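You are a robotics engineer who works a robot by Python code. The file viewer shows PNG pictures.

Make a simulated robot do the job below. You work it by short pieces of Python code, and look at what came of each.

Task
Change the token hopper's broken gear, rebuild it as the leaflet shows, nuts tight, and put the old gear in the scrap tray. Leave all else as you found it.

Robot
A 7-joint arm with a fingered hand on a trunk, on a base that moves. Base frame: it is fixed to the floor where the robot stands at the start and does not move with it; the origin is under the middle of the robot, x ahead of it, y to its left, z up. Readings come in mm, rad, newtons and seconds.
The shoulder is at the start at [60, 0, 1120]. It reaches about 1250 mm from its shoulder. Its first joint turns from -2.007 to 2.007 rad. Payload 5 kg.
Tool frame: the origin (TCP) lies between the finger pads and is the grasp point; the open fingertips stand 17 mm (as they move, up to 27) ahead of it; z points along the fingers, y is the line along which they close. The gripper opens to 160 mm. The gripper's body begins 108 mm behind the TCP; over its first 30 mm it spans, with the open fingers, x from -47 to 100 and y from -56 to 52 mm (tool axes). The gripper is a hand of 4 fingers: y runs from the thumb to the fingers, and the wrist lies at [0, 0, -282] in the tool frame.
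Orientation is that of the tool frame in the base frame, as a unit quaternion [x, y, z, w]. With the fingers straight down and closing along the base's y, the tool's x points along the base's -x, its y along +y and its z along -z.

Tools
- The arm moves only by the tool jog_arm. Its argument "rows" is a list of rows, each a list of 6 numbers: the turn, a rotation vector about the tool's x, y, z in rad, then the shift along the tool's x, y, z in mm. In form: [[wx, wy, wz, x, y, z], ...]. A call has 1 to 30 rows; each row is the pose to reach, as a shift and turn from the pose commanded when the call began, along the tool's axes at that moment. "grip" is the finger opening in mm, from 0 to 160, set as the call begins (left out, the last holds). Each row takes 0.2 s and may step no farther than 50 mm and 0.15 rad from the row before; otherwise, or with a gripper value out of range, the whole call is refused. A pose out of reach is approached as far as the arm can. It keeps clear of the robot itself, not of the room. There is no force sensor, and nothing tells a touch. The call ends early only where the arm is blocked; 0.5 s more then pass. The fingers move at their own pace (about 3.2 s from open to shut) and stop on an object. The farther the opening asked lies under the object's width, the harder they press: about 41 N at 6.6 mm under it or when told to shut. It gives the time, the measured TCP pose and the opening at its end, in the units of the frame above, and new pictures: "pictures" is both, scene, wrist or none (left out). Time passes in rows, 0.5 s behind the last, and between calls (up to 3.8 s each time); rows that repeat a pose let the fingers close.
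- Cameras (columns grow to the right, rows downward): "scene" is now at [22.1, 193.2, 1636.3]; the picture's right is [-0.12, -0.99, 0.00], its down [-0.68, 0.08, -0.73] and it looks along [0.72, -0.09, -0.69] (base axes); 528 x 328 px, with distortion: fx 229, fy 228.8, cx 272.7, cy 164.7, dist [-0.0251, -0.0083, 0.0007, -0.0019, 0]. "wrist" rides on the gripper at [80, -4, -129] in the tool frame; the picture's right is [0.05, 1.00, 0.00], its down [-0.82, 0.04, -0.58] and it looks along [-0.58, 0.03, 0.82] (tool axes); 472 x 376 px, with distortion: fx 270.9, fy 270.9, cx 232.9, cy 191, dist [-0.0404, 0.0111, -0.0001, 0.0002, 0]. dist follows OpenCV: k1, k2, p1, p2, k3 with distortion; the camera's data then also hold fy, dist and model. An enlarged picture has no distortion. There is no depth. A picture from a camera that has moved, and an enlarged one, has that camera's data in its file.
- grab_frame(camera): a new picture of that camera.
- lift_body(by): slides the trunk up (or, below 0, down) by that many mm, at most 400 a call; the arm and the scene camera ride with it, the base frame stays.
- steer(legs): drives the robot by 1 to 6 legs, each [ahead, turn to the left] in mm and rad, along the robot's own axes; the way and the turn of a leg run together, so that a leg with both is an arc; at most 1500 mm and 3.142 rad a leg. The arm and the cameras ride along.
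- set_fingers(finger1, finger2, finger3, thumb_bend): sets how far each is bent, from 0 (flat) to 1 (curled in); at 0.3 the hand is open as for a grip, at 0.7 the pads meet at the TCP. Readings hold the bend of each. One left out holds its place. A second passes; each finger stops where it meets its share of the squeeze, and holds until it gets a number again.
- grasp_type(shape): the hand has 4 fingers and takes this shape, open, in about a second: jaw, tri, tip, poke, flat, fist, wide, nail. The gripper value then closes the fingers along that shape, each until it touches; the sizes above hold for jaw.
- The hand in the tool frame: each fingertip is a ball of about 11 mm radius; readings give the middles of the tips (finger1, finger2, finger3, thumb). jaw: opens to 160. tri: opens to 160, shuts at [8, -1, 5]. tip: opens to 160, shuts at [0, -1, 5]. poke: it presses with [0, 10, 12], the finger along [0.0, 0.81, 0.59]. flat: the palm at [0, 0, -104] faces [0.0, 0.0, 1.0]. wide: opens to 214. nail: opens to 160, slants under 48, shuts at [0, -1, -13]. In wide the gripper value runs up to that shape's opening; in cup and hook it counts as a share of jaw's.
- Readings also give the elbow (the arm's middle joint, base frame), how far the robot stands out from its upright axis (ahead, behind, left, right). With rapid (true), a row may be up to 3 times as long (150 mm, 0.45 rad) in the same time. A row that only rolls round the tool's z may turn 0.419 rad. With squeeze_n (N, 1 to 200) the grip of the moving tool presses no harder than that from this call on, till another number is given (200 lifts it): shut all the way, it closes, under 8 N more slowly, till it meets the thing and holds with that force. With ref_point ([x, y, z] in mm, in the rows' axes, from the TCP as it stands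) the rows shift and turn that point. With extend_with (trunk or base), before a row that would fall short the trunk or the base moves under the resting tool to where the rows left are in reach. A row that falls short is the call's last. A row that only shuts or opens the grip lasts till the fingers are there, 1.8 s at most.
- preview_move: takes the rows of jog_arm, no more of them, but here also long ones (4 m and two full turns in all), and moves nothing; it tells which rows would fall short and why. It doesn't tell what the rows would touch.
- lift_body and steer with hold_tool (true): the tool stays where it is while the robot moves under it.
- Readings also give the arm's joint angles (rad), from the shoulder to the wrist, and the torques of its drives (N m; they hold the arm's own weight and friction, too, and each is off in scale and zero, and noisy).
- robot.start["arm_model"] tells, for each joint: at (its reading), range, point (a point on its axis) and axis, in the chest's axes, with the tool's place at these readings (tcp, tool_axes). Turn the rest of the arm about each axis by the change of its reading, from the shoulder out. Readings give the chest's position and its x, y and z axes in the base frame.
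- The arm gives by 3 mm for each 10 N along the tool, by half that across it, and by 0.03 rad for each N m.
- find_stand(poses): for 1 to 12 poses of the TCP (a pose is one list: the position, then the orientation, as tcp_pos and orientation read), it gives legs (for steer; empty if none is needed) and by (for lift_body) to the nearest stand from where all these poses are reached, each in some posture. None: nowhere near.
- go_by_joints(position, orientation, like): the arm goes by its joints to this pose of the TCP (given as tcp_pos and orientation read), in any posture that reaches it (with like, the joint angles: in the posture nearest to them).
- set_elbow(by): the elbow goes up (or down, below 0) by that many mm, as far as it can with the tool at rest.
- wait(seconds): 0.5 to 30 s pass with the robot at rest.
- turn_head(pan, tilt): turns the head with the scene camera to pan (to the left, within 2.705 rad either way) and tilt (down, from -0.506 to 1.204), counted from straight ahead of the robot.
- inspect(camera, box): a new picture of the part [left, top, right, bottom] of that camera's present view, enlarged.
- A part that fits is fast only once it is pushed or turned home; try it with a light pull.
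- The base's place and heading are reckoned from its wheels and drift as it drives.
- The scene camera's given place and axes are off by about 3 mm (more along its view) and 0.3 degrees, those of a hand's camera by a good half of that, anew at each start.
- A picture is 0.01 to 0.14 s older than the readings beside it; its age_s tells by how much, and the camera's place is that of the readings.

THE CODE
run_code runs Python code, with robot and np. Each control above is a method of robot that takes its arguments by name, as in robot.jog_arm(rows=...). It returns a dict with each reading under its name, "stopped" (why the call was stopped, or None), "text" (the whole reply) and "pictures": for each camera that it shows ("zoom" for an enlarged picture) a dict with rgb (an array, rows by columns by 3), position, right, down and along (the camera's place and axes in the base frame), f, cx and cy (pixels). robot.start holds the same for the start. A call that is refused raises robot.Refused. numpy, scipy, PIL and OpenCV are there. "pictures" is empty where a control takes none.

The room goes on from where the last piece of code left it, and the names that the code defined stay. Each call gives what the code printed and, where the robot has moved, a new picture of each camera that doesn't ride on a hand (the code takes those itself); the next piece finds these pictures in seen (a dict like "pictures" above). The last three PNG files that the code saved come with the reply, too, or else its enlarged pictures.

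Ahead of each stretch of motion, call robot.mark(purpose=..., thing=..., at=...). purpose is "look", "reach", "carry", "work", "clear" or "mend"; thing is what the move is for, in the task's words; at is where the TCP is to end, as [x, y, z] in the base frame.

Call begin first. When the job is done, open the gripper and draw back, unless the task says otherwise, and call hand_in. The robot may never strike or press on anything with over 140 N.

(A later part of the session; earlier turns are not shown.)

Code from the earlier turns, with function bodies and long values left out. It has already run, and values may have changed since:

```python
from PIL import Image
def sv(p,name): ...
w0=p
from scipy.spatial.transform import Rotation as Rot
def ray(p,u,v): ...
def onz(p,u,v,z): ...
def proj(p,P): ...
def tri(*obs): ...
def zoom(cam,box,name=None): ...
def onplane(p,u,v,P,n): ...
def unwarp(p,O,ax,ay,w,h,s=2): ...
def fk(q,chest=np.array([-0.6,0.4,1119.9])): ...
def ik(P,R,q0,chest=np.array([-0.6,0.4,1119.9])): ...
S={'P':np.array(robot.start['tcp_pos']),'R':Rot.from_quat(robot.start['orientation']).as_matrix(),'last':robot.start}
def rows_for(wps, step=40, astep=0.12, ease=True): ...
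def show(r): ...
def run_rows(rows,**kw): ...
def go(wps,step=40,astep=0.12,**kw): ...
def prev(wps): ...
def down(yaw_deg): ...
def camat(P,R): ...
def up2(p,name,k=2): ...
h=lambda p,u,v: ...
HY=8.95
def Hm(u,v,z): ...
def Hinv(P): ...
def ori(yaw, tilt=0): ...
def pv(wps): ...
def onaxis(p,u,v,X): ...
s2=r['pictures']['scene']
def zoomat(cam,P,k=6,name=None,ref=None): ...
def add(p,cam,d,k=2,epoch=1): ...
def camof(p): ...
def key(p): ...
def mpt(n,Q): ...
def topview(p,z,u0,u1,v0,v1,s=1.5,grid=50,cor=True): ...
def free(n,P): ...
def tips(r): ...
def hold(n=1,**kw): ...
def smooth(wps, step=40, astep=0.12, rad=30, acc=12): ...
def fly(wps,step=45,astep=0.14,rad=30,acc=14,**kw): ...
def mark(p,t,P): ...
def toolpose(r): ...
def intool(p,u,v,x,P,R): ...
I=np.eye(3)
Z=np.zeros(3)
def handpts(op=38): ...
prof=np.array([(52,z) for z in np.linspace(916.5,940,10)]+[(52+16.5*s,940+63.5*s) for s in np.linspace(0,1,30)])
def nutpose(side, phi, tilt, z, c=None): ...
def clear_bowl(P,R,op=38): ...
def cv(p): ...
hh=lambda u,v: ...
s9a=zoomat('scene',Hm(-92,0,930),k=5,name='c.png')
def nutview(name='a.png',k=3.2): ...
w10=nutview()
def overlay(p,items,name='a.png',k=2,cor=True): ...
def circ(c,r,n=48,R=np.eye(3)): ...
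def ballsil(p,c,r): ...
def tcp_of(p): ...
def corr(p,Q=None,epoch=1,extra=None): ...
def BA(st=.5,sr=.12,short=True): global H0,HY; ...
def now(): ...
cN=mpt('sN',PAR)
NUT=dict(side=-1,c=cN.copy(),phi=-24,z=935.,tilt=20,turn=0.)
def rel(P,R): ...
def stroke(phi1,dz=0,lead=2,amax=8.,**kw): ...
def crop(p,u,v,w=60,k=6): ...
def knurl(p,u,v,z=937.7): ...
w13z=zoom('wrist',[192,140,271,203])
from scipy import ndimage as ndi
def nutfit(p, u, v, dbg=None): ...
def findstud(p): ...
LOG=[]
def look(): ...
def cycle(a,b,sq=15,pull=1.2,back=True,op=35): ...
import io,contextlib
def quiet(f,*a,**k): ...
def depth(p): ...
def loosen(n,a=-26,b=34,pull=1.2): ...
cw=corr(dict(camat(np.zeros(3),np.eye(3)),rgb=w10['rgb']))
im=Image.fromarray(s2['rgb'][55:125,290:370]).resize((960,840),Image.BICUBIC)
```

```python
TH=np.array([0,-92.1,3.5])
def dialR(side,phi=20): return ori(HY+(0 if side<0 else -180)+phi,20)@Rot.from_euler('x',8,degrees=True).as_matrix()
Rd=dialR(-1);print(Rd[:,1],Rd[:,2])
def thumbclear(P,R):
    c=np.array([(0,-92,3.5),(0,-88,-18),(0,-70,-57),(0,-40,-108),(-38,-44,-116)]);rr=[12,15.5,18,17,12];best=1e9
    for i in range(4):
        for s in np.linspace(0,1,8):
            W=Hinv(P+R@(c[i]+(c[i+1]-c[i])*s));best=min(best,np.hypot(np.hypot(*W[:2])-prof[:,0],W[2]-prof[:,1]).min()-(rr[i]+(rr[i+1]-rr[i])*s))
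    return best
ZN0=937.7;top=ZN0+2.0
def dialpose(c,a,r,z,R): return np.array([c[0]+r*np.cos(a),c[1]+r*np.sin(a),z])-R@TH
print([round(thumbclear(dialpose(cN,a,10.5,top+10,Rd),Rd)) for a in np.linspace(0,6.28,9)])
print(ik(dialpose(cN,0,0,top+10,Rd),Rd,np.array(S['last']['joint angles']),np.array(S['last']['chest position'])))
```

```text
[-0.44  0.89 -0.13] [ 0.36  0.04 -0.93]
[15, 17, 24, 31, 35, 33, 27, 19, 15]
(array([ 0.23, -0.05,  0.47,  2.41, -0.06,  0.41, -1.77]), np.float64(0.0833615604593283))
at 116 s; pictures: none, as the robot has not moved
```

```python
def withlead(n,rows): return [[0.]*6]*n+rows
a0=np.radians(HY-90)
Ph=dialpose(cN,a0,10.5,top+12+7,Rd);mark('work','near nut',Ph)
rows=withlead(2,smooth([(S['P']+[0,0,26],S['R']),(Ph+[0,0,6],Rd),(Ph,Rd)],step=11,astep=.05,rad=12,acc=6));print(len(rows))
r=run_rows(rows,grip=160);print(r['fingertips'],r['joint torques']);T0=np.array(r['joint torques'])
up2(zoomat('wrist',cN,k=3),'a.png');s14=zoomat('scene',cN+[0,0,10],k=6,name='b.png')
```

```text
13
t 121.9 stop None tcp [387.8, 99.2, 950.7] err [-0.18  2.79  0.79] rerr [ 0.   -0.01  0.  ] w 160.2 q [0.171, -0.066, 0.389, 2.398, -0.019, 0.428, -1.826]
[[29.8, 121.6, -10.5], [-0.2, 91.0, 7.3], [-30.5, 121.1, -12.0], [-0.4, -93.6, 3.9]] [-1.52, -18.52, -0.8, -20.14, -0.28, -0.57, 0.52]
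at 122 s; pictures: scene, a.png, b.png
```

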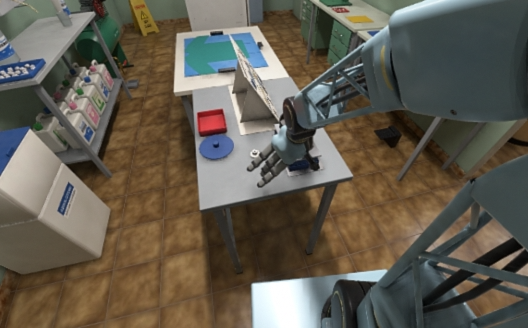

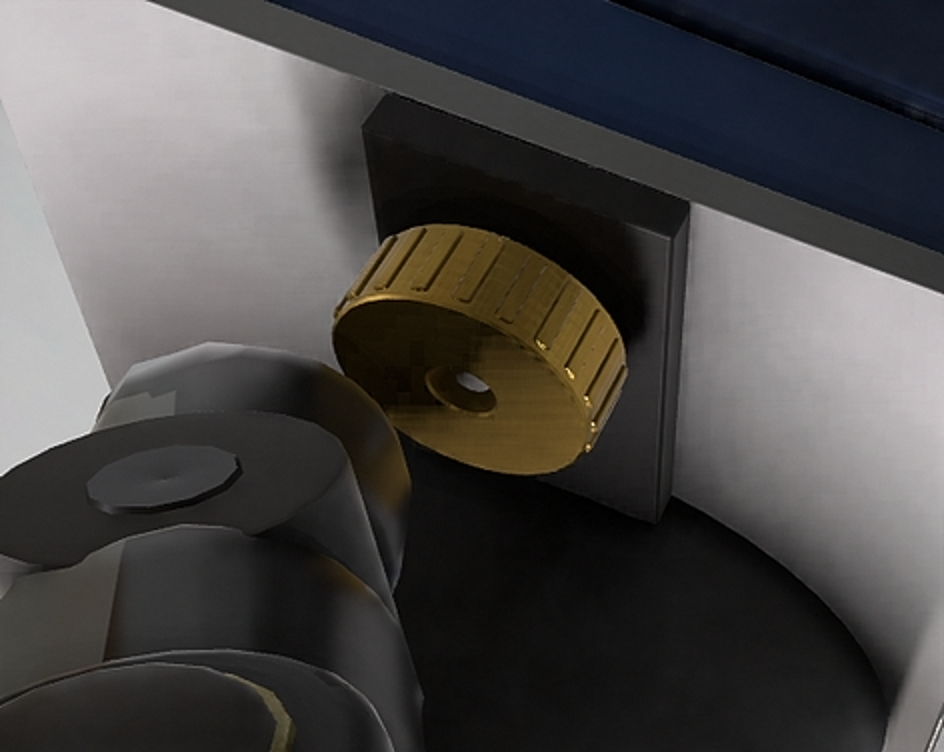

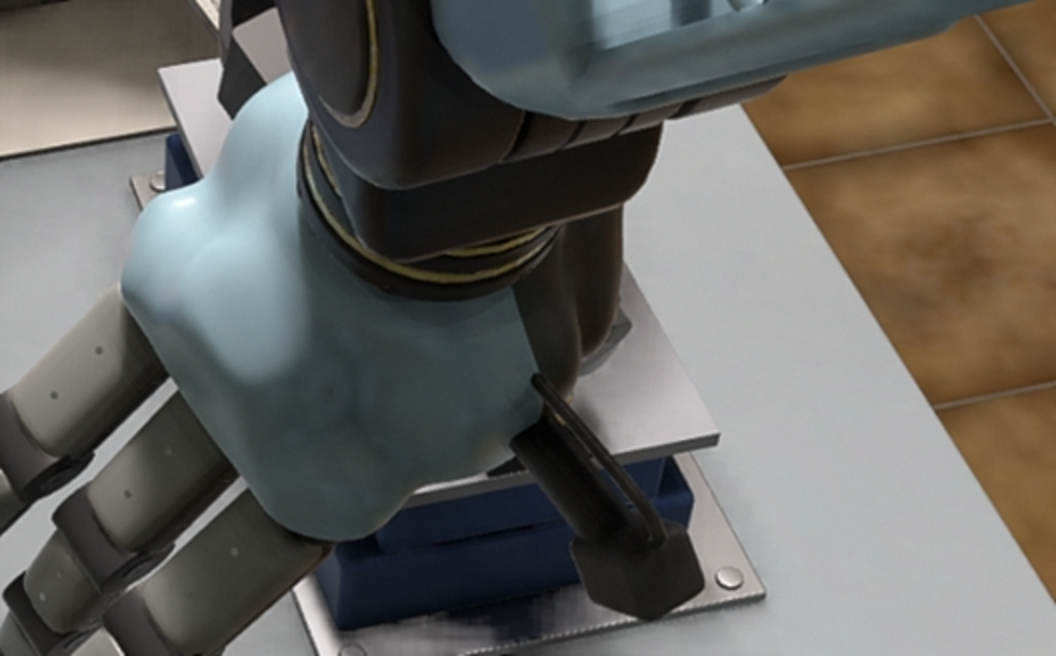

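```python
w14=zoomat('wrist',cN,k=3);Pw,Rw_=tcp_of(w14);q=corr(w14)
nc=onz(q,*hh(461,387),top);tb=Pw+Rw_@np.array([0,-92.6,3.8]);print(nc-cN,tb-nc,Pw-S['P'],S['P']+S['R']@TH-cN)
overlay(w14,[(circ(nc,13),(0,255,0)),(ballsil(w14,tb,12),(0,255,255)),([tb],(0,255,255)),([np.r_[tb[:2],top]],(255,0,0))])
```

```text
[ 3.5  -1.25  1.27] [-1.19 -8.9  19.9 ] [0.2  0.58 0.96] [  1.71 -10.36  20.27]
at 122 s; pictures: a.png
```

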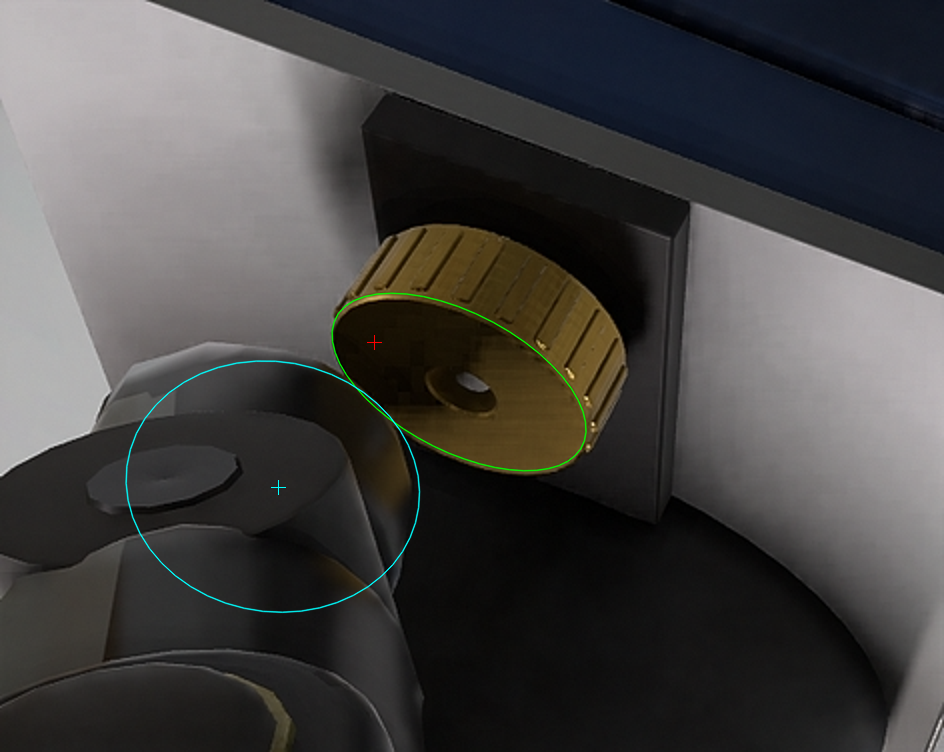

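```python
DIAL=dict(c=cN+[1.5,-0.5,0],a=a0,z=top+9,R=Rd,r=10.5)
def dial(turns,n_per=12,pitch=1.0,descend=0,**kw):
    D=DIAL;rows=[];z0=S['P'][2]+(S['R']@TH)[2]
    for k in range(descend): rows.append(rel(dialpose(D['c'],D['a'],D['r'],z0+(D['z']-z0)*(k+1)/descend,D['R']),D['R']))
    n=int(round(abs(turns)*n_per))
    for k in range(1,n+1): rows.append(rel(dialpose(D['c'],D['a']+2*np.pi*turns*k/n,D['r'],D['z']+pitch*turns*k/n,D['R']),D['R']))
    r=run_rows(rows,**kw);D['a']+=2*np.pi*turns;D['z']+=pitch*turns;return r
r=dial(1.0,descend=3);print(r['fingertips'][3],np.array(r['joint torques'])-T0)
w15=zoomat('wrist',cN,k=3,name='a.png')
```

```text
t 125.2 stop None tcp [389.0, 99.3, 941.8] err [-0.48  3.39  0.89] rerr [-0.   -0.01  0.  ] w 159.6 q [0.161, -0.049, 0.384, 2.405, -0.056, 0.403, -1.791]
[-0.4, -93.6, 3.9] [-0.26  1.48 -0.55  0.7   0.13  0.14 -0.15]
at 125 s; pictures: scene, a.png
```

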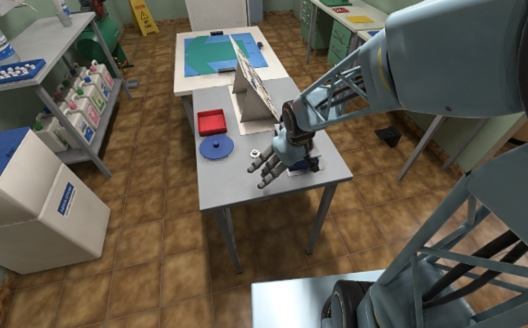

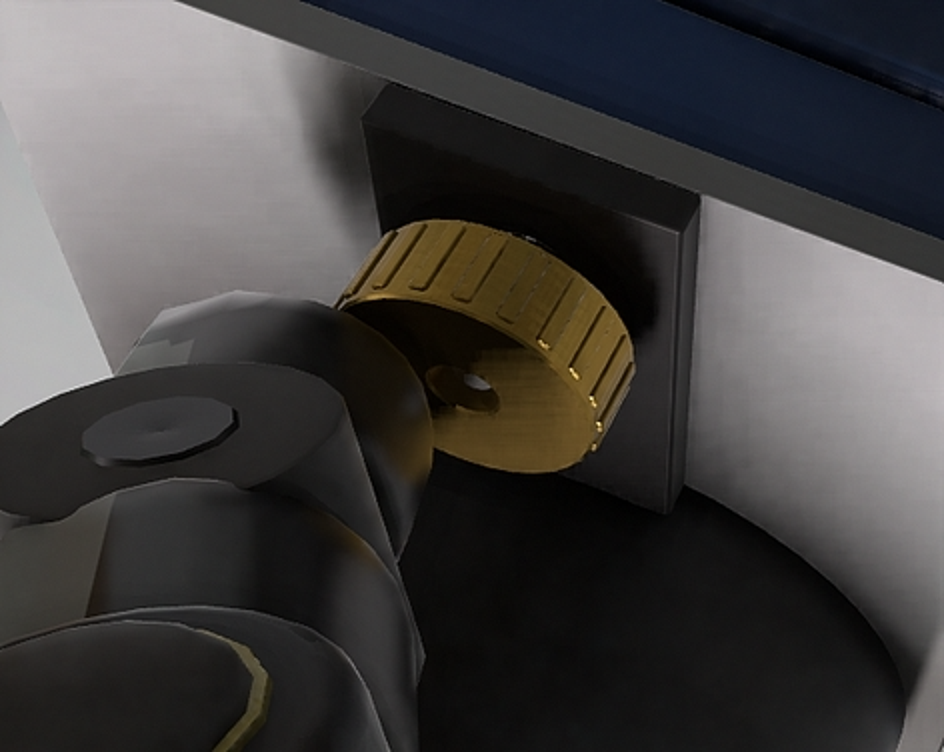

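```python
def gam(im,g=.6): return (255*(im/255.)**g).astype('uint8')
Image.fromarray(gam(np.hstack([crop(w14,461,387,50,10),crop(w15,463,388,50,10)]))).save('a.png')
for p,(u,v),(eu,ev) in[(w14,(461,387),(669,238)),(w15,(463,388),(679,232))]:
    q=corr(p);e=onz(q,*hh(eu,ev),921.7);ax=e+(Hm(-92.4,0,0)-Hm(-104.4,15.2,0));print(Hinv(e),onaxis(q,*hh(u,v),ax),tcp_of(p)[0])
```

```text
[-102.39   13.12  921.7 ] [430.94  24.21 940.37] [388.19  96.99 950.87]
[-102.66   13.37  921.7 ] [430.64  24.51 940.57] [389.42  96.13 942.47]
at 125 s; pictures: a.png
```

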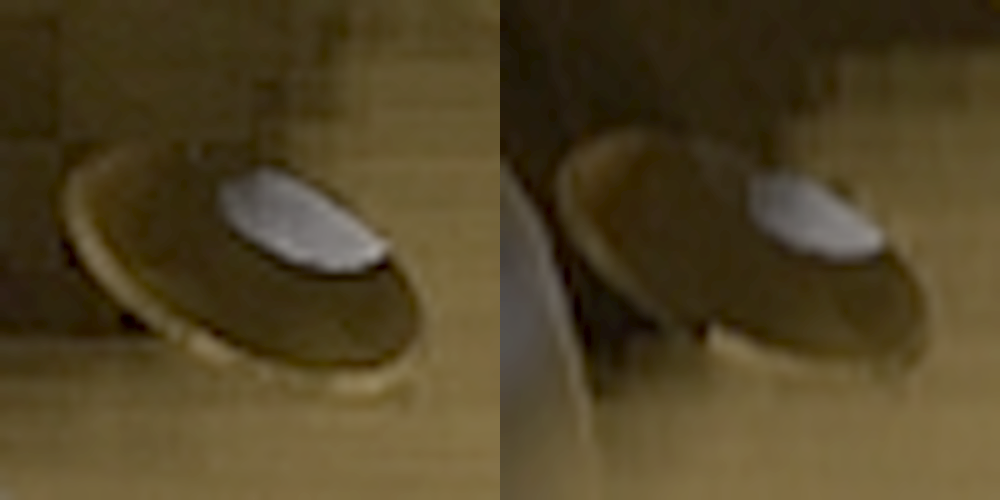

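```python
DIAL['z']-=3.2
r=dial(1.025,descend=1);print(r['fingertips'][3],np.array(r['joint torques'])-T0)
w16=zoomat('wrist',cN,k=3,name='a.png');print(tcp_of(w16)[0]-S['P'])
```

```text
t 128.5 stop None tcp [390.3, 96.5, 940.9] err [-0.78  0.19  2.16] rerr [-0.01 -0.01  0.  ] w 159.9 q [0.147, -0.045, 0.374, 2.405, -0.079, 0.401, -1.768]
[-0.4, -93.6, 3.9] [-0.37  2.19  0.05  3.08  0.09  0.15  0.01]
[-0.77 -0.02  2.17]
at 128 s; pictures: scene, a.png
```

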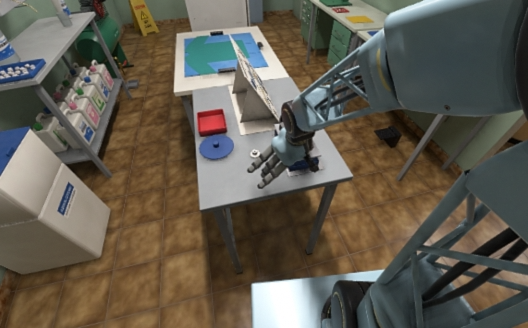

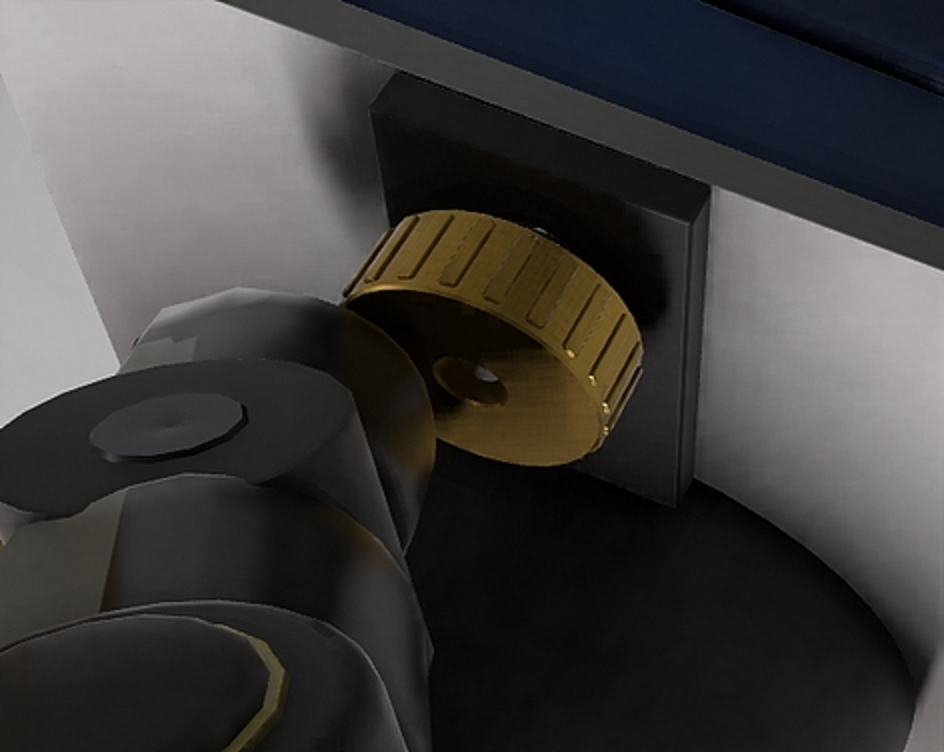

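```python
Image.fromarray(gam(np.hstack([crop(w14,461,387,50,8),crop(w15,463,388,50,8),crop(w16,470,381,50,8)]))).save('a.png')
for p,(u,v),(eu,ev) in[(w16,(470,381),(690,223))]:
    q=corr(p);e=onz(q,*hh(eu,ev),921.7);ax=e+(Hm(-92.4,0,0)-Hm(-104.4,15.2,0));print(Hinv(e),onaxis(q,*hh(u,v),ax),tcp_of(p)[0])
w16z=zoomat('wrist',cN,k=6);Image.fromarray(gam(w16z['rgb'])).resize((944,752),Image.BICUBIC).save('b.png')
```

```text
[-104.34   14.14  921.7 ] [428.87  25.   940.61] [390.32  96.29 940.9 ]
at 128 s; pictures: a.png, b.png
```

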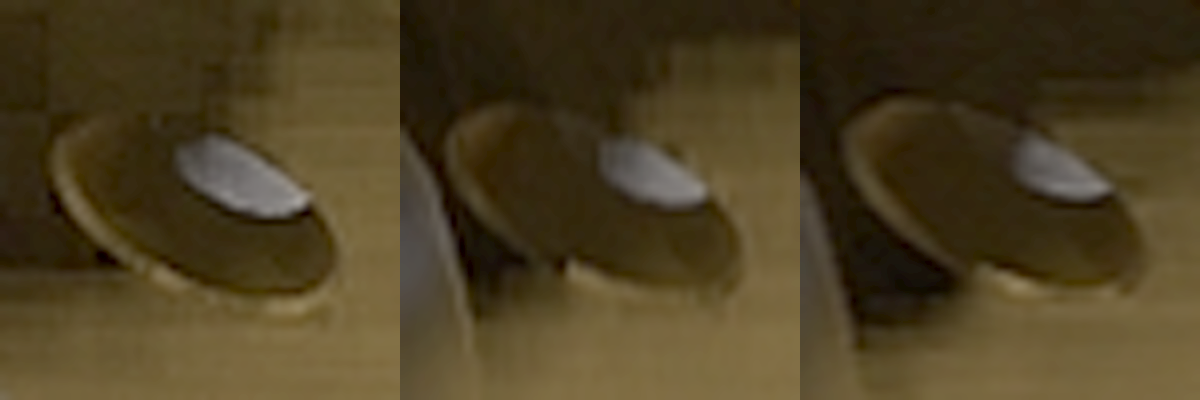

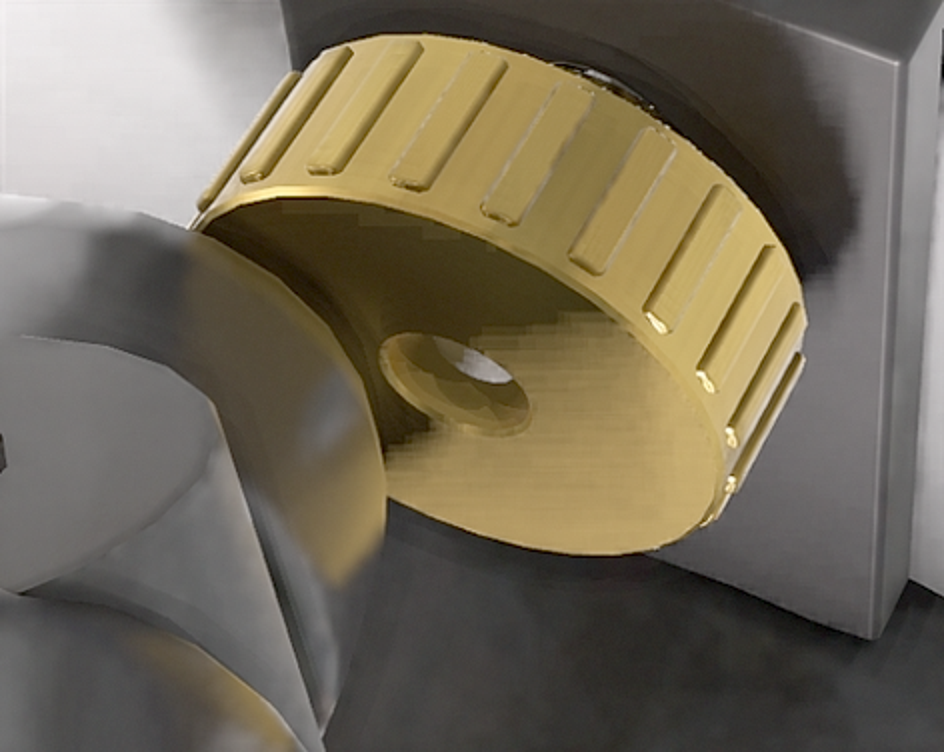

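```python
DIAL['z']-=2.5;DIAL['r']=11.5
r=dial(1.0,descend=1);print(r['fingertips'][3],np.array(r['joint torques'])-T0)
w17=zoomat('wrist',cN,k=3,name='a.png');print(tcp_of(w17)[0]-S['P'])
w17z=zoomat('wrist',cN,k=6);Image.fromarray(gam(w17z['rgb'])).resize((944,752),Image.BICUBIC).save('b.png')
```

```text
t 131.5 stop None tcp [391.2, 97.3, 940.3] err [-0.2   1.94  3.06] rerr [-0.02 -0.01  0.  ] w 160.0 q [0.133, -0.045, 0.363, 2.407, -0.105, 0.398, -1.744]
[0.3, -92.1, 4.3] [ 0.72  3.71 -0.42  4.91  0.08  0.27 -0.18]
[-0.85  0.36  3.9 ]
at 131 s; pictures: scene, a.png, b.png
```

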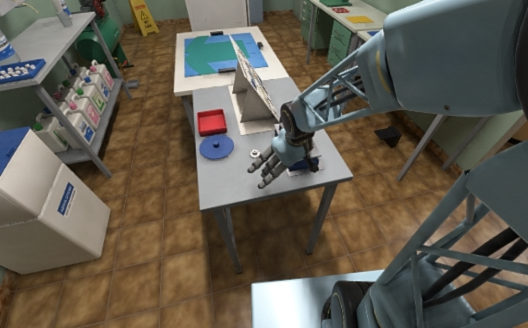

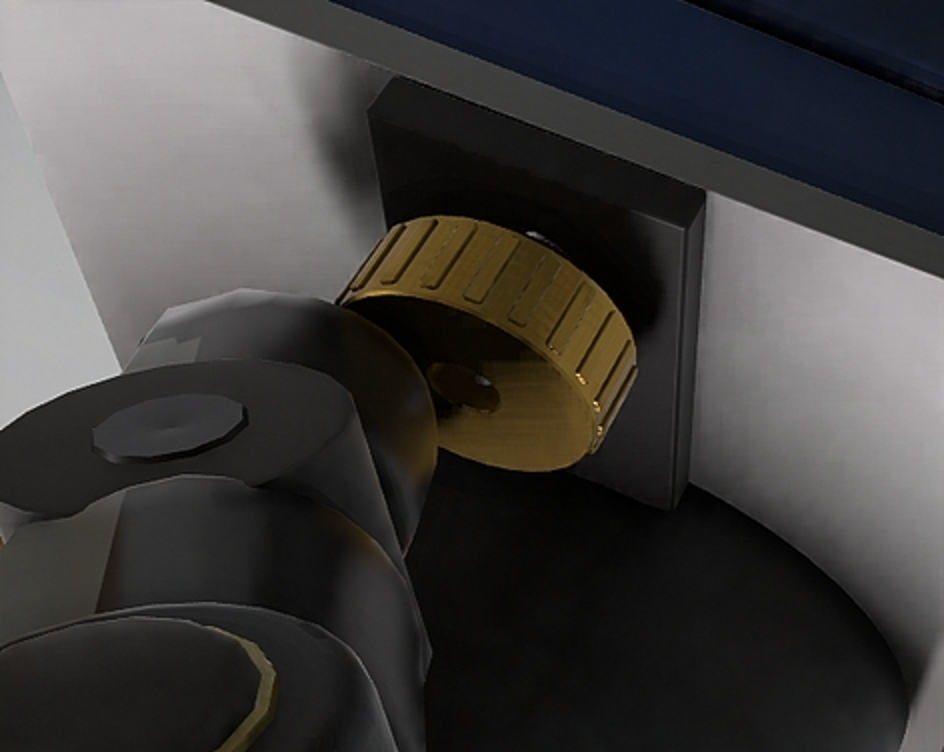

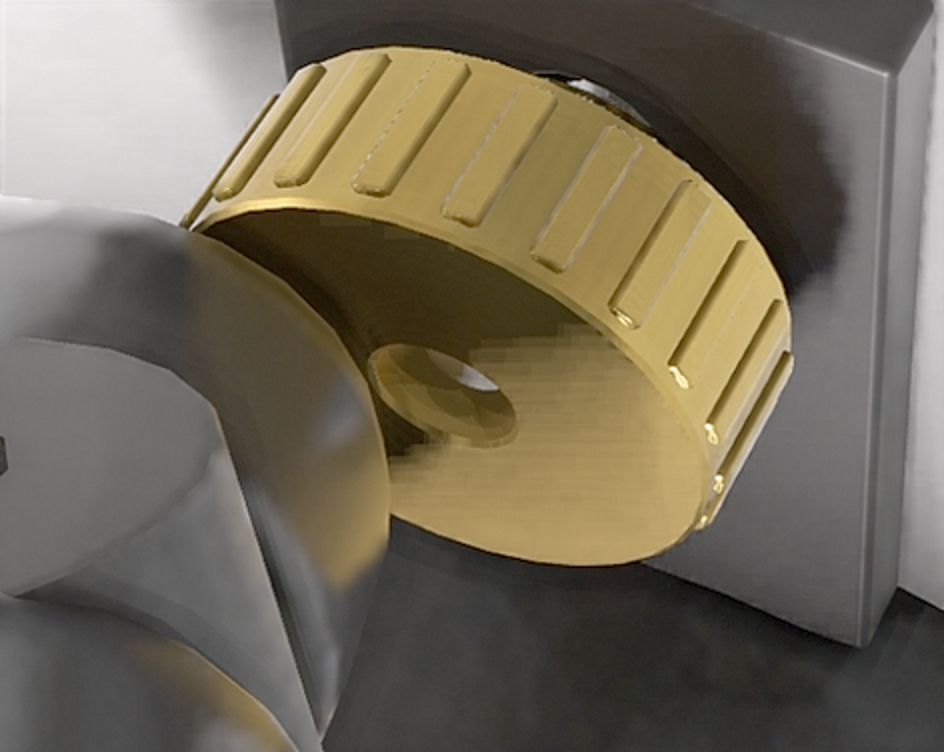

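```python
DIAL['r']=12.;DIAL['z']-=0.3
r=dial(3.0,n_per=10,pitch=0.55);print(np.array(r['joint torques'])-T0)
w18z=zoomat('wrist',cN,k=6);Image.fromarray(gam(w18z['rgb'])).resize((944,752),Image.BICUBIC).save('b.png')
def nuth(p,hole,ear,eoff=(-12,15.2),side=-1):
    q=corr(p);e=onz(q,*hh(*ear),921.7);ax=e-(Hm(eoff[0],eoff[1],0)-Hm(0,0,0));return onaxis(q,*hh(*hole),ax)[2]
print(nuth(w16z,(457,384),(898,62)),nuth(w17z,(444,395),(889,71)))
```

```text
t 138.0 stop None tcp [389.4, 94.9, 943.7] err [-2.16  0.01  5.11] rerr [-0.02 -0.01  0.  ] w 160.0 q [0.089, -0.049, 0.319, 2.405, -0.106, 0.403, -1.742]
[ 1.56  3.78 -1.65  4.78  0.   -0.06 -0.01]
940.5532039343832 941.0807891724304
at 138 s; pictures: scene, b.png
```

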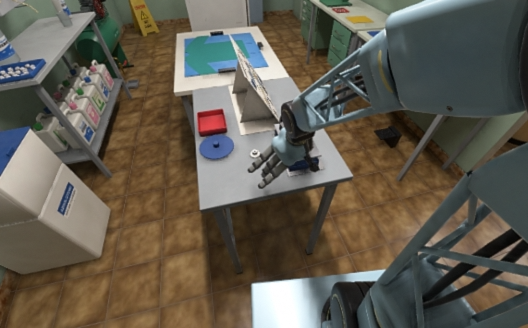

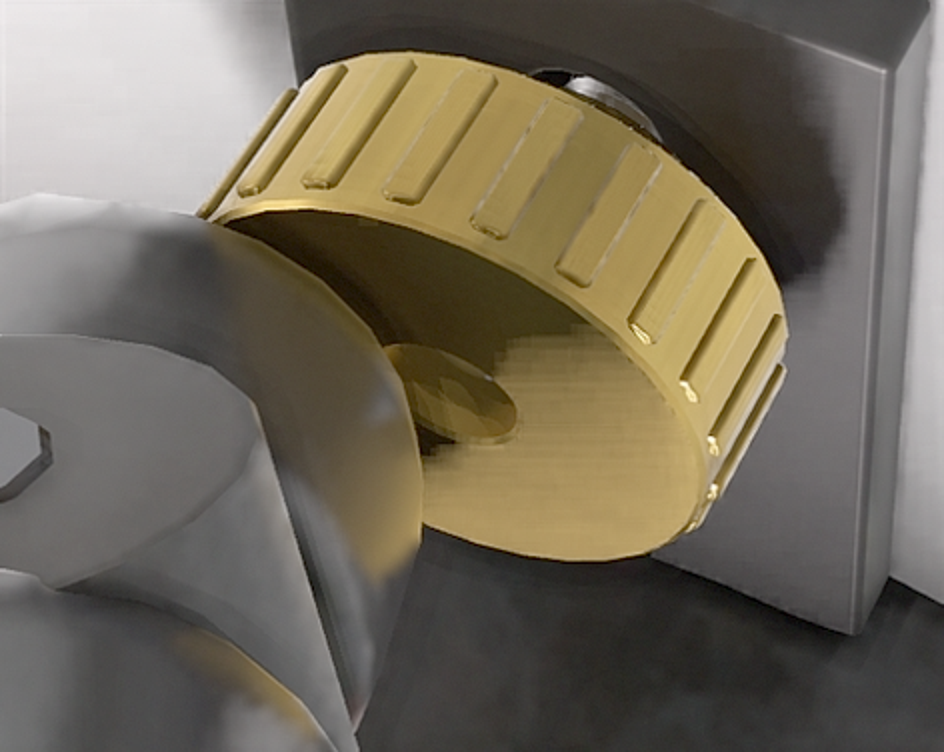

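```python
NUT.update(phi=5,z=937.8,c=cN+[-0.3,-0.5,0]);Pg,Rg=nutpose(-1,5,20,NUT['z'],NUT['c'])
mark('reach','near nut',Pg)
rows=smooth([(S['P']+[0,0,22],S['R']),(Pg+[0,0,30],Rg),(Pg,Rg)],step=10,astep=.05,rad=10,acc=6);print(len(rows))
r=run_rows(rows,grip=38,squeeze_n=40);print(tips(r))
w19=nutview('a.png')
```

```text
14
t 141.3 stop None tcp [427.0, 27.2, 944.0] err [0.77 1.87 1.5 ] rerr [ 0.   -0.    0.01] w 38.2 q [0.157, 0.017, 0.166, 2.323, 0.182, 0.466, -1.969]
(array([ 0.7, 29.5,  5.3]), array([  0. , -32.1,   3.8]), array([ 0.35, -1.3 ,  4.55]))
at 141 s; pictures: scene, a.png
```

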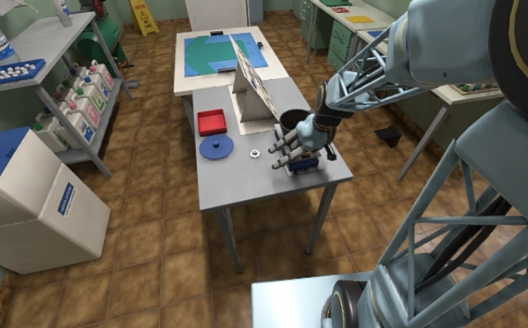

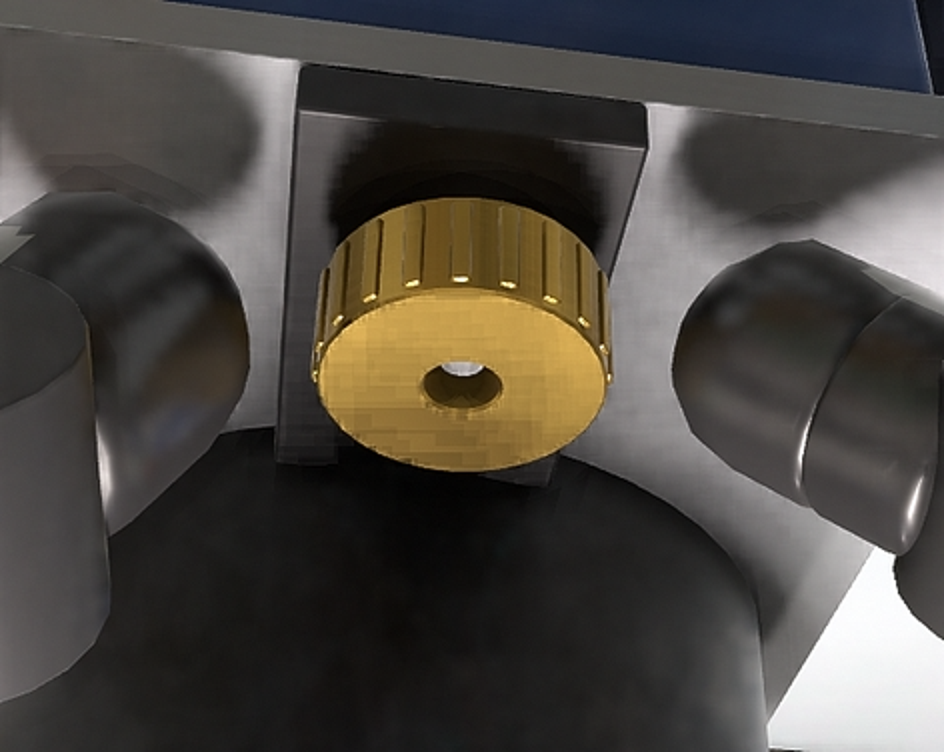

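```python
print(depth(zoom('wrist',[182,128,281,207])))
mark('carry','near nut',S['P']+[0,0,8])
r=stroke(20,dz=7,lead=3,amax=5,grip=0,squeeze_n=15);print(tips(r),r['joint torques'])
w20=nutview('a.png')
```

```text
(np.float64(-0.8450669496885689), np.float64(233.6474820143885), np.float64(201.24460431654677))
t 143.8 stop None tcp [427.5, 27.8, 954.5] err [1.35 2.98 5.  ] rerr [-0.   -0.01  0.  ] w 16.9 q [0.195, 0.021, 0.154, 2.295, 0.346, 0.545, -2.405]
(array([ 0.1, 13.9,  4.3]), array([ -0.1, -13.7,   1.2]), array([0.  , 0.1 , 2.75])) [0.07, -19.63, -0.78, -15.4, -0.23, -0.38, 0.28]
at 144 s; pictures: scene, a.png
```

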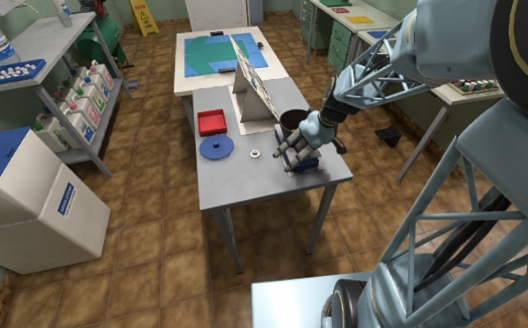

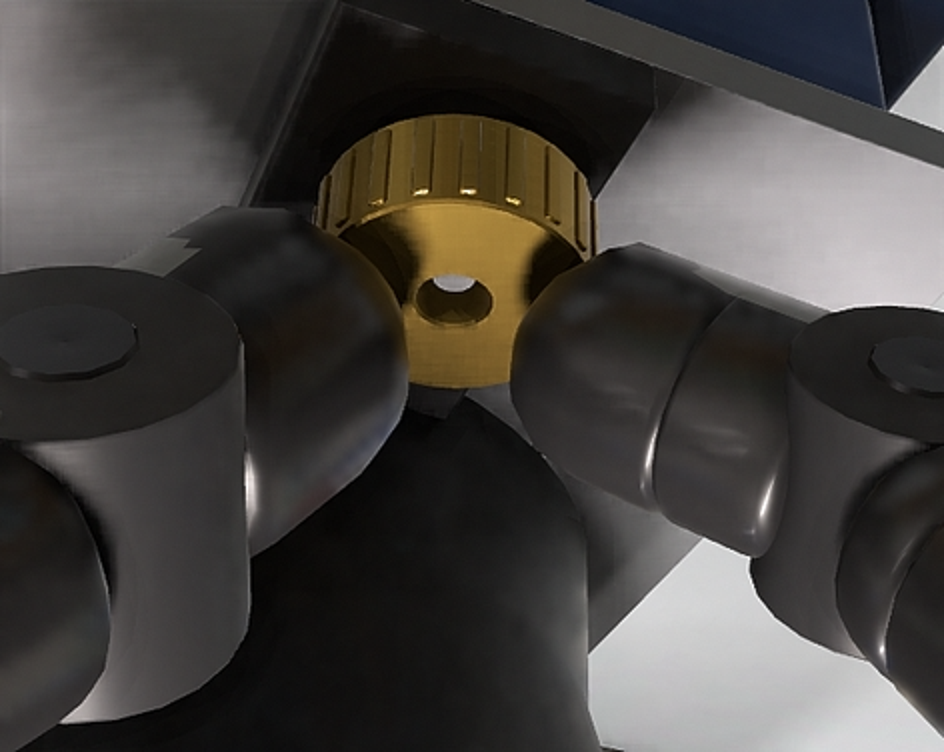

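```python
mark('mend','near nut',nutpose(-1,5,20,936,NUT['c'])[0])
r=stroke(5,dz=936-NUT['z'],lead=6,amax=5,grip=35)
r=hold(1,grip=0,squeeze_n=25);print(tips(r))
w21=nutview('a.png')
```

```text
t 146.9 stop None tcp [427.4, 26.0, 941.4] err [1.17 0.67 0.7 ] rerr [-0. -0.  0.] w 34.8 q [0.154, 0.021, 0.164, 2.327, 0.183, 0.456, -1.97]
t 148.0 stop None tcp [426.6, 26.7, 939.9] err [ 0.37  1.37 -0.8 ] rerr [-0.   -0.    0.01] w 20.8 q [0.154, 0.021, 0.164, 2.328, 0.183, 0.456, -1.972]
(array([ 0.4, 19.4,  5.5]), array([  0. , -23.1,   4.2]), array([ 0.2 , -1.85,  4.85]))
at 148 s; pictures: scene, a.png
```

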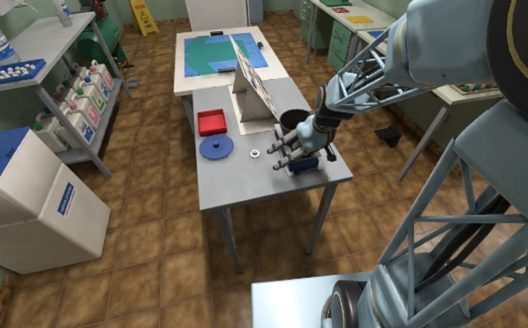

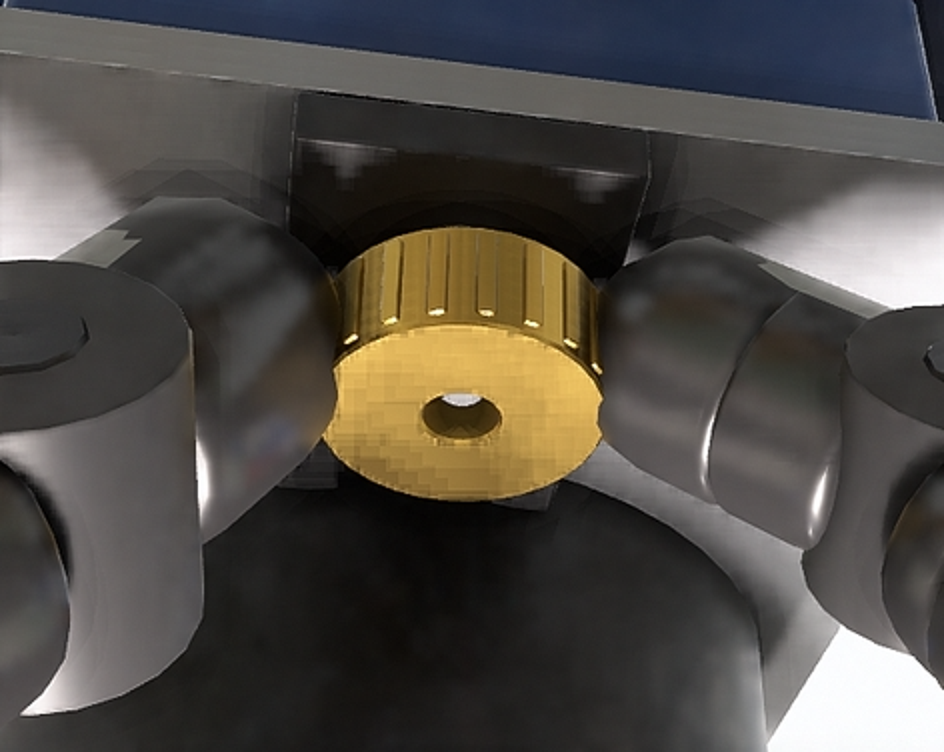

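```python
mark('carry','near nut',S['P']+[0,0,5])
r=stroke(17,dz=5,lead=0,amax=5);print(tips(r),r['joint torques'])
w22=nutview('a.png')
```

```text
t 149.2 stop None tcp [426.2, 25.7, 944.0] err [ 0.04  0.78 -1.7 ] rerr [ 0.  0. -0.] w 19.6 q [0.188, 0.033, 0.154, 2.307, 0.321, 0.518, -2.325]
(array([-0.2, 19. ,  5.4]), array([  0. , -23.1,   4.2]), array([-0.1 , -2.05,  4.8 ])) [-4.66, -30.65, 2.57, -26.87, 0.6, -1.47, 0.26]
at 149 s; pictures: scene, a.png
```

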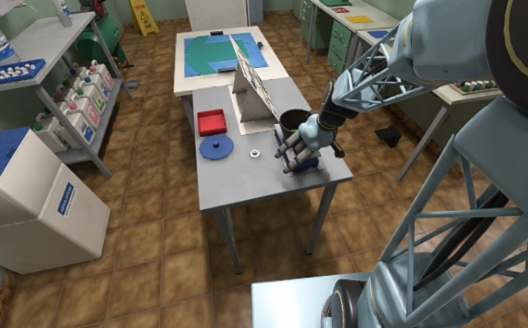

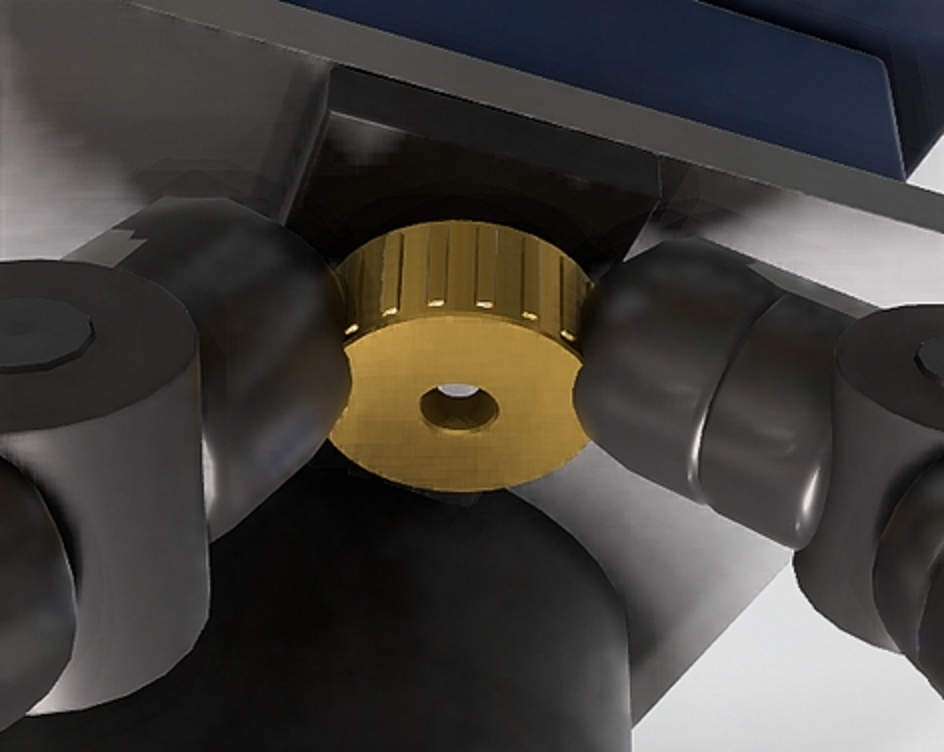

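```python
mark('work','near nut',nutpose(-1,38,20,938.5,NUT['c'])[0])
r=stroke(38,dz=-2.5,lead=0);p=zoom('wrist',[182,128,281,207]);LOG.append(p);print(depth(p),r['joint torques'])
def zstroke(phi1,dz=0,amax=8.,**kw):
    # a pure grip row first (it lasts till the fingers are there), then the turn
    N=NUT;n=int(np.ceil(abs(phi1-N['phi'])/amax))+1
    w=np.r_[.5,np.ones(n-2),.5] if n>2 else np.ones(n);ss=np.cumsum(w)/w.sum()
    rows=[[0.]*6]*kw.pop('lead',1)+[rel(*nutpose(N['side'],N['phi']+(phi1-N['phi'])*s,N['tilt'],N['z']+dz*s,N['c'])) for s in ss]
    r=run_rows(rows,**kw);N['phi']=phi1;N['z']+=dz;return r
r=zstroke(-27,dz=-1.8,lead=2,grip=34)
r=zstroke(38,dz=2.0,lead=4,grip=0,squeeze_n=20);p=zoom('wrist',[182,128,281,207]);LOG.append(p);print(depth(p),r['joint torques']);up2(p,'a.png')
```

```text
t 150.6 stop None tcp [425.8, 23.6, 941.7] err [-0.44 -0.61 -1.5 ] rerr [-0. -0.  0.] w 19.5 q [0.356, 0.077, 0.264, 2.26, 0.438, 0.635, -2.829]
(np.float64(-0.798400745664597), np.float64(231.31048387096774), np.float64(217.36693548387098)) [-6.42, -29.46, 2.89, -22.11, 1.02, -0.07, 0.39]
t 154.3 stop None tcp [426.6, 26.9, 943.4] err [-0.21  0.64  2.  ] rerr [ 0.   -0.    0.01] w 34.5 q [0.141, 0.033, 0.283, 2.314, -0.326, 0.499, -0.866]
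t 158.2 stop None tcp [426.8, 24.6, 943.2] err [ 0.56  0.39 -0.2 ] rerr [ 0. -0.  0.] w 19.9 q [0.337, 0.077, 0.244, 2.258, 0.443, 0.641, -2.834]
(np.float64(-0.9451800342922471), np.float64(228.28342245989305), np.float64(208.64705882352942)) [-3.1, -30.32, 1.73, -21.9, 0.75, 0.03, 0.22]
at 158 s; pictures: scene, a.png
```

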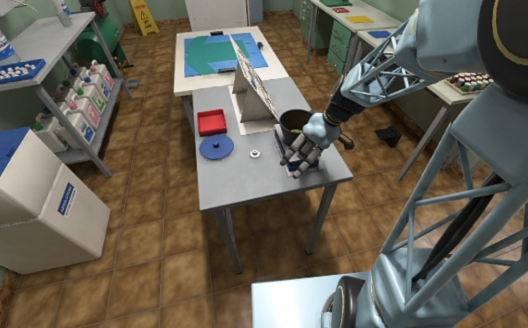

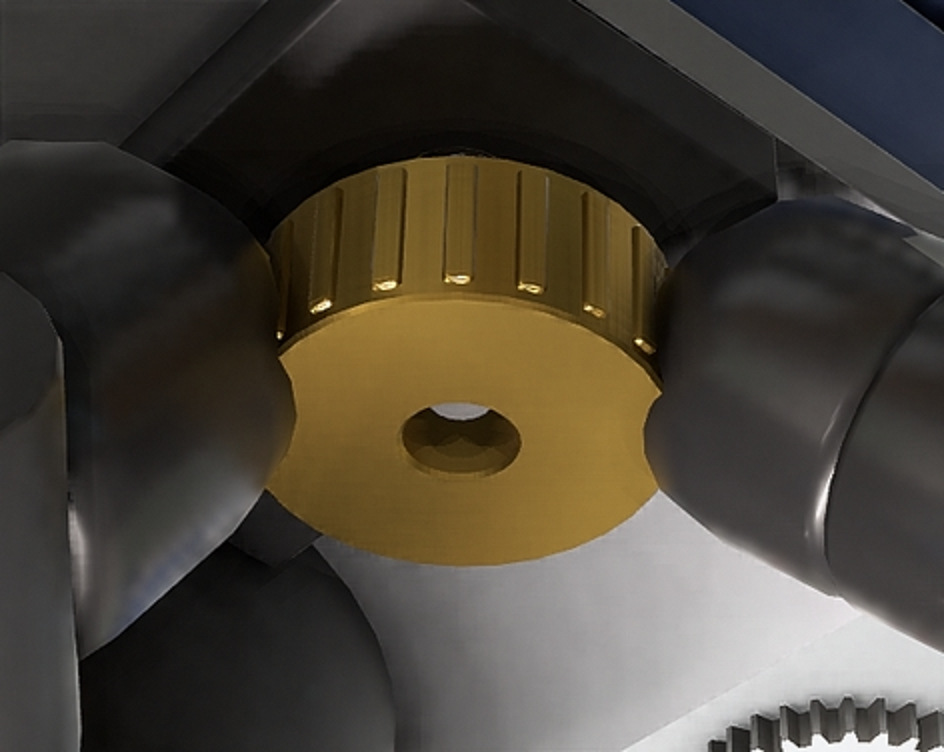

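```python
def roll_pts(sgn,thm=45,delta=2.7,na=5,nc=2,w=32):
    # offsets of the TCP's gap centre in (along pinch axis, across it); one cycle
    rf,rt=10.5,12.;af,at=w/2+rf,w/2+rt;pts=[]
    th=np.radians(np.linspace(-thm,thm,na+1))*sgn
    A_=[np.array([(13+rf-delta)*np.cos(t)-af,(13+rf-delta)*np.sin(t)]) for t in th]
    B_=[np.array([-(13+rt-delta)*np.cos(t)+at,-(13+rt-delta)*np.sin(t)]) for t in th]
    X=lambda a,b:[a+(b-a)*k/nc for k in range(1,nc)]
    return A_+X(A_[-1],B_[0])+B_+X(B_[-1],A_[0])
def roll(cycles,sgn=1,rise=.75,start=True,end=True,**kw):
    N=NUT;pk={k:kw.pop(k) for k in('thm','delta','na','nc','w') if k in kw};pts=roll_pts(sgn,**pk)
    P0,R0=nutpose(N['side'],N['phi'],N['tilt'],N['z'],N['c']);e1=R0[:,1];e2=np.cross([0,0,1],e1);P0=P0+e1*(-0.7)
    seq=pts*cycles;n=len(seq)
    rows=[rel(P0+e1*p[0]+e2*p[1]+[0,0,sgn*rise*cycles*(k+1)/n],R0) for k,p in enumerate(seq)]
    N['z']+=sgn*rise*cycles
    if start: rows=[rel(P0+e2*pts[-1][1],R0)]+rows
    if end: rows+=[rel(P0+[0,0,sgn*rise*cycles],R0)]
    return run_rows(rows,**kw)
print(np.array(roll_pts(1)).T)
P0,R0=nutpose(-1,5,20,938,NUT['c']);e1=R0[:,1];e2=np.cross([0,0,1],e1)
print([round(clear_bowl(P0+e1*p[0]+e2*p[1],R0,32)[0]) for p in roll_pts(1)])
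r=zstroke(5,dz=938-NUT['z'],lead=2,grip=32)
r=roll(1,1);print(r['joint torques'])
p=zoom('wrist',[182,128,281,207]);LOG.append(p);print(depth(p));up2(p,'a.png')
```

```text
[[-11.79  -7.97  -5.96  -5.96  -7.97 -11.79   0.22  12.23   8.13   5.97   5.97   8.13  12.23   0.22]
 [-14.71  -9.44  -3.25   3.25   9.44  14.71  15.24  15.77  10.12   3.49  -3.49 -10.12 -15.77 -15.24]]
[17, 23, 28, 34, 41, 44, 44, 43, 38, 32, 25, 19, 13, 15]
t 161.1 stop None tcp [426.7, 26.9, 943.8] err [0.47 1.57 1.1 ] rerr [ 0. -0.  0.] w 33.5 q [0.232, 0.021, 0.246, 2.323, 0.173, 0.464, -1.953]
t 164.8 stop None tcp [426.1, 26.3, 945.5] err [-0.3   1.65  2.05] rerr [ 0. -0.  0.] w 32.5 q [0.236, 0.017, 0.244, 2.321, 0.178, 0.468, -1.962]
[-2.05, -24.36, -0.37, -19.81, 0.04, -0.4, 0.36]
(np.float64(-1.0512592656812165), np.float64(237.04761904761904), np.float64(191.11904761904762))
at 165 s; pictures: scene, a.png
```

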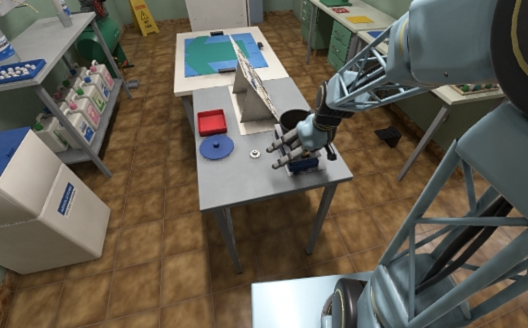

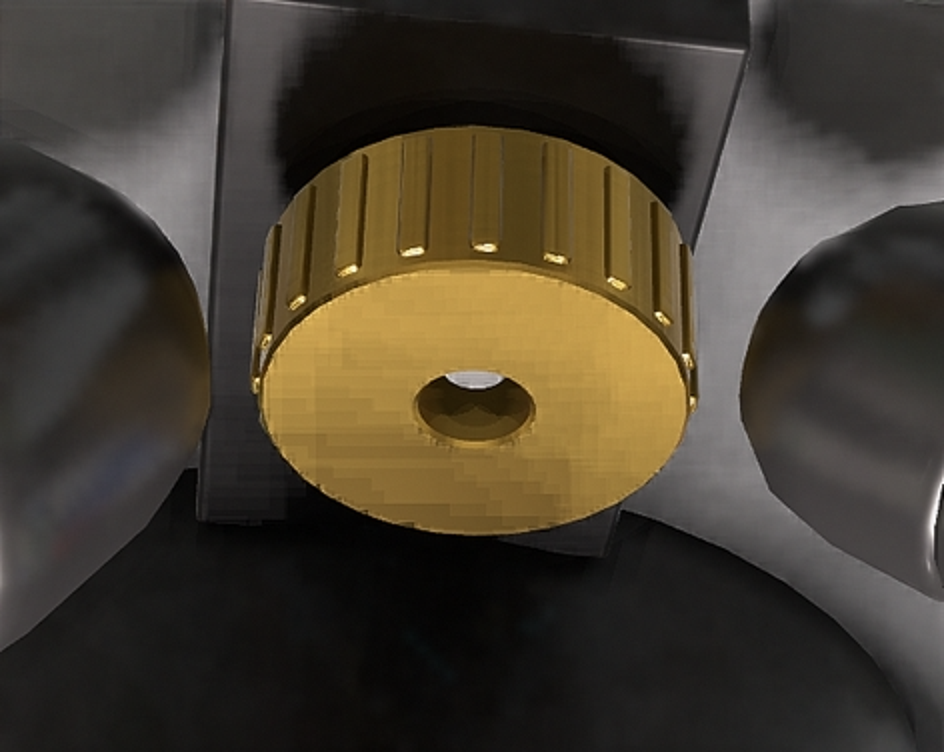

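```python
def earsig(p):
    # nut's hole against the deck's edge, along the picture's vertical (mm)
    u,v=findstud(p);return u,v
def loosen2(n,a=-30,b=42,pull=2.2):
    out=[]
    for i in range(n):
        quiet(zstroke,a,dz=NUT['zg']-NUT['z'],lead=2,grip=34,amax=8.3)
        NUT['zg']+=(b-a)/360*.9
        r=quiet(zstroke,b,dz=NUT['zg']+pull-NUT['z'],lead=4,grip=0,squeeze_n=20,amax=8.3)
        p=zoom('wrist',[182,128,281,207]);LOG.append(p);d,u,v=depth(p);out.append(zoom('wrist',[159,104,307,222]))
        print('depth',round(d,2),'hole',round(u),round(v),'w',r['gripper_width'],'tq',r['joint torques'],'err',np.array(r['tcp_pos'])-S['P'])
        if np.isnan(d): break
    Image.fromarray(np.hstack([o['rgb'] for o in out[-3:]])).save('a.png')
    return out
NUT['tilt']=24;NUT['zg']=936.8
print([round(clear_bowl(*nutpose(-1,f,24,937),34)[0]) for f in(-30,42)])
o=loosen2(3)
```

```text
[4, 7]
depth -1.17 hole 229 198 w 20.5 tq [-2.01, -31.18, 1.69, -19.2, 0.34, 0.68, 0.45] err [1.62 2.38 1.75]
depth nan hole 329 164 w 20.5 tq [-3.11, -28.53, 2.97, -19.3, 0.73, 0.76, 0.27] err [ 1.02 -0.62 -0.73]
at 179 s; pictures: scene, a.png
```

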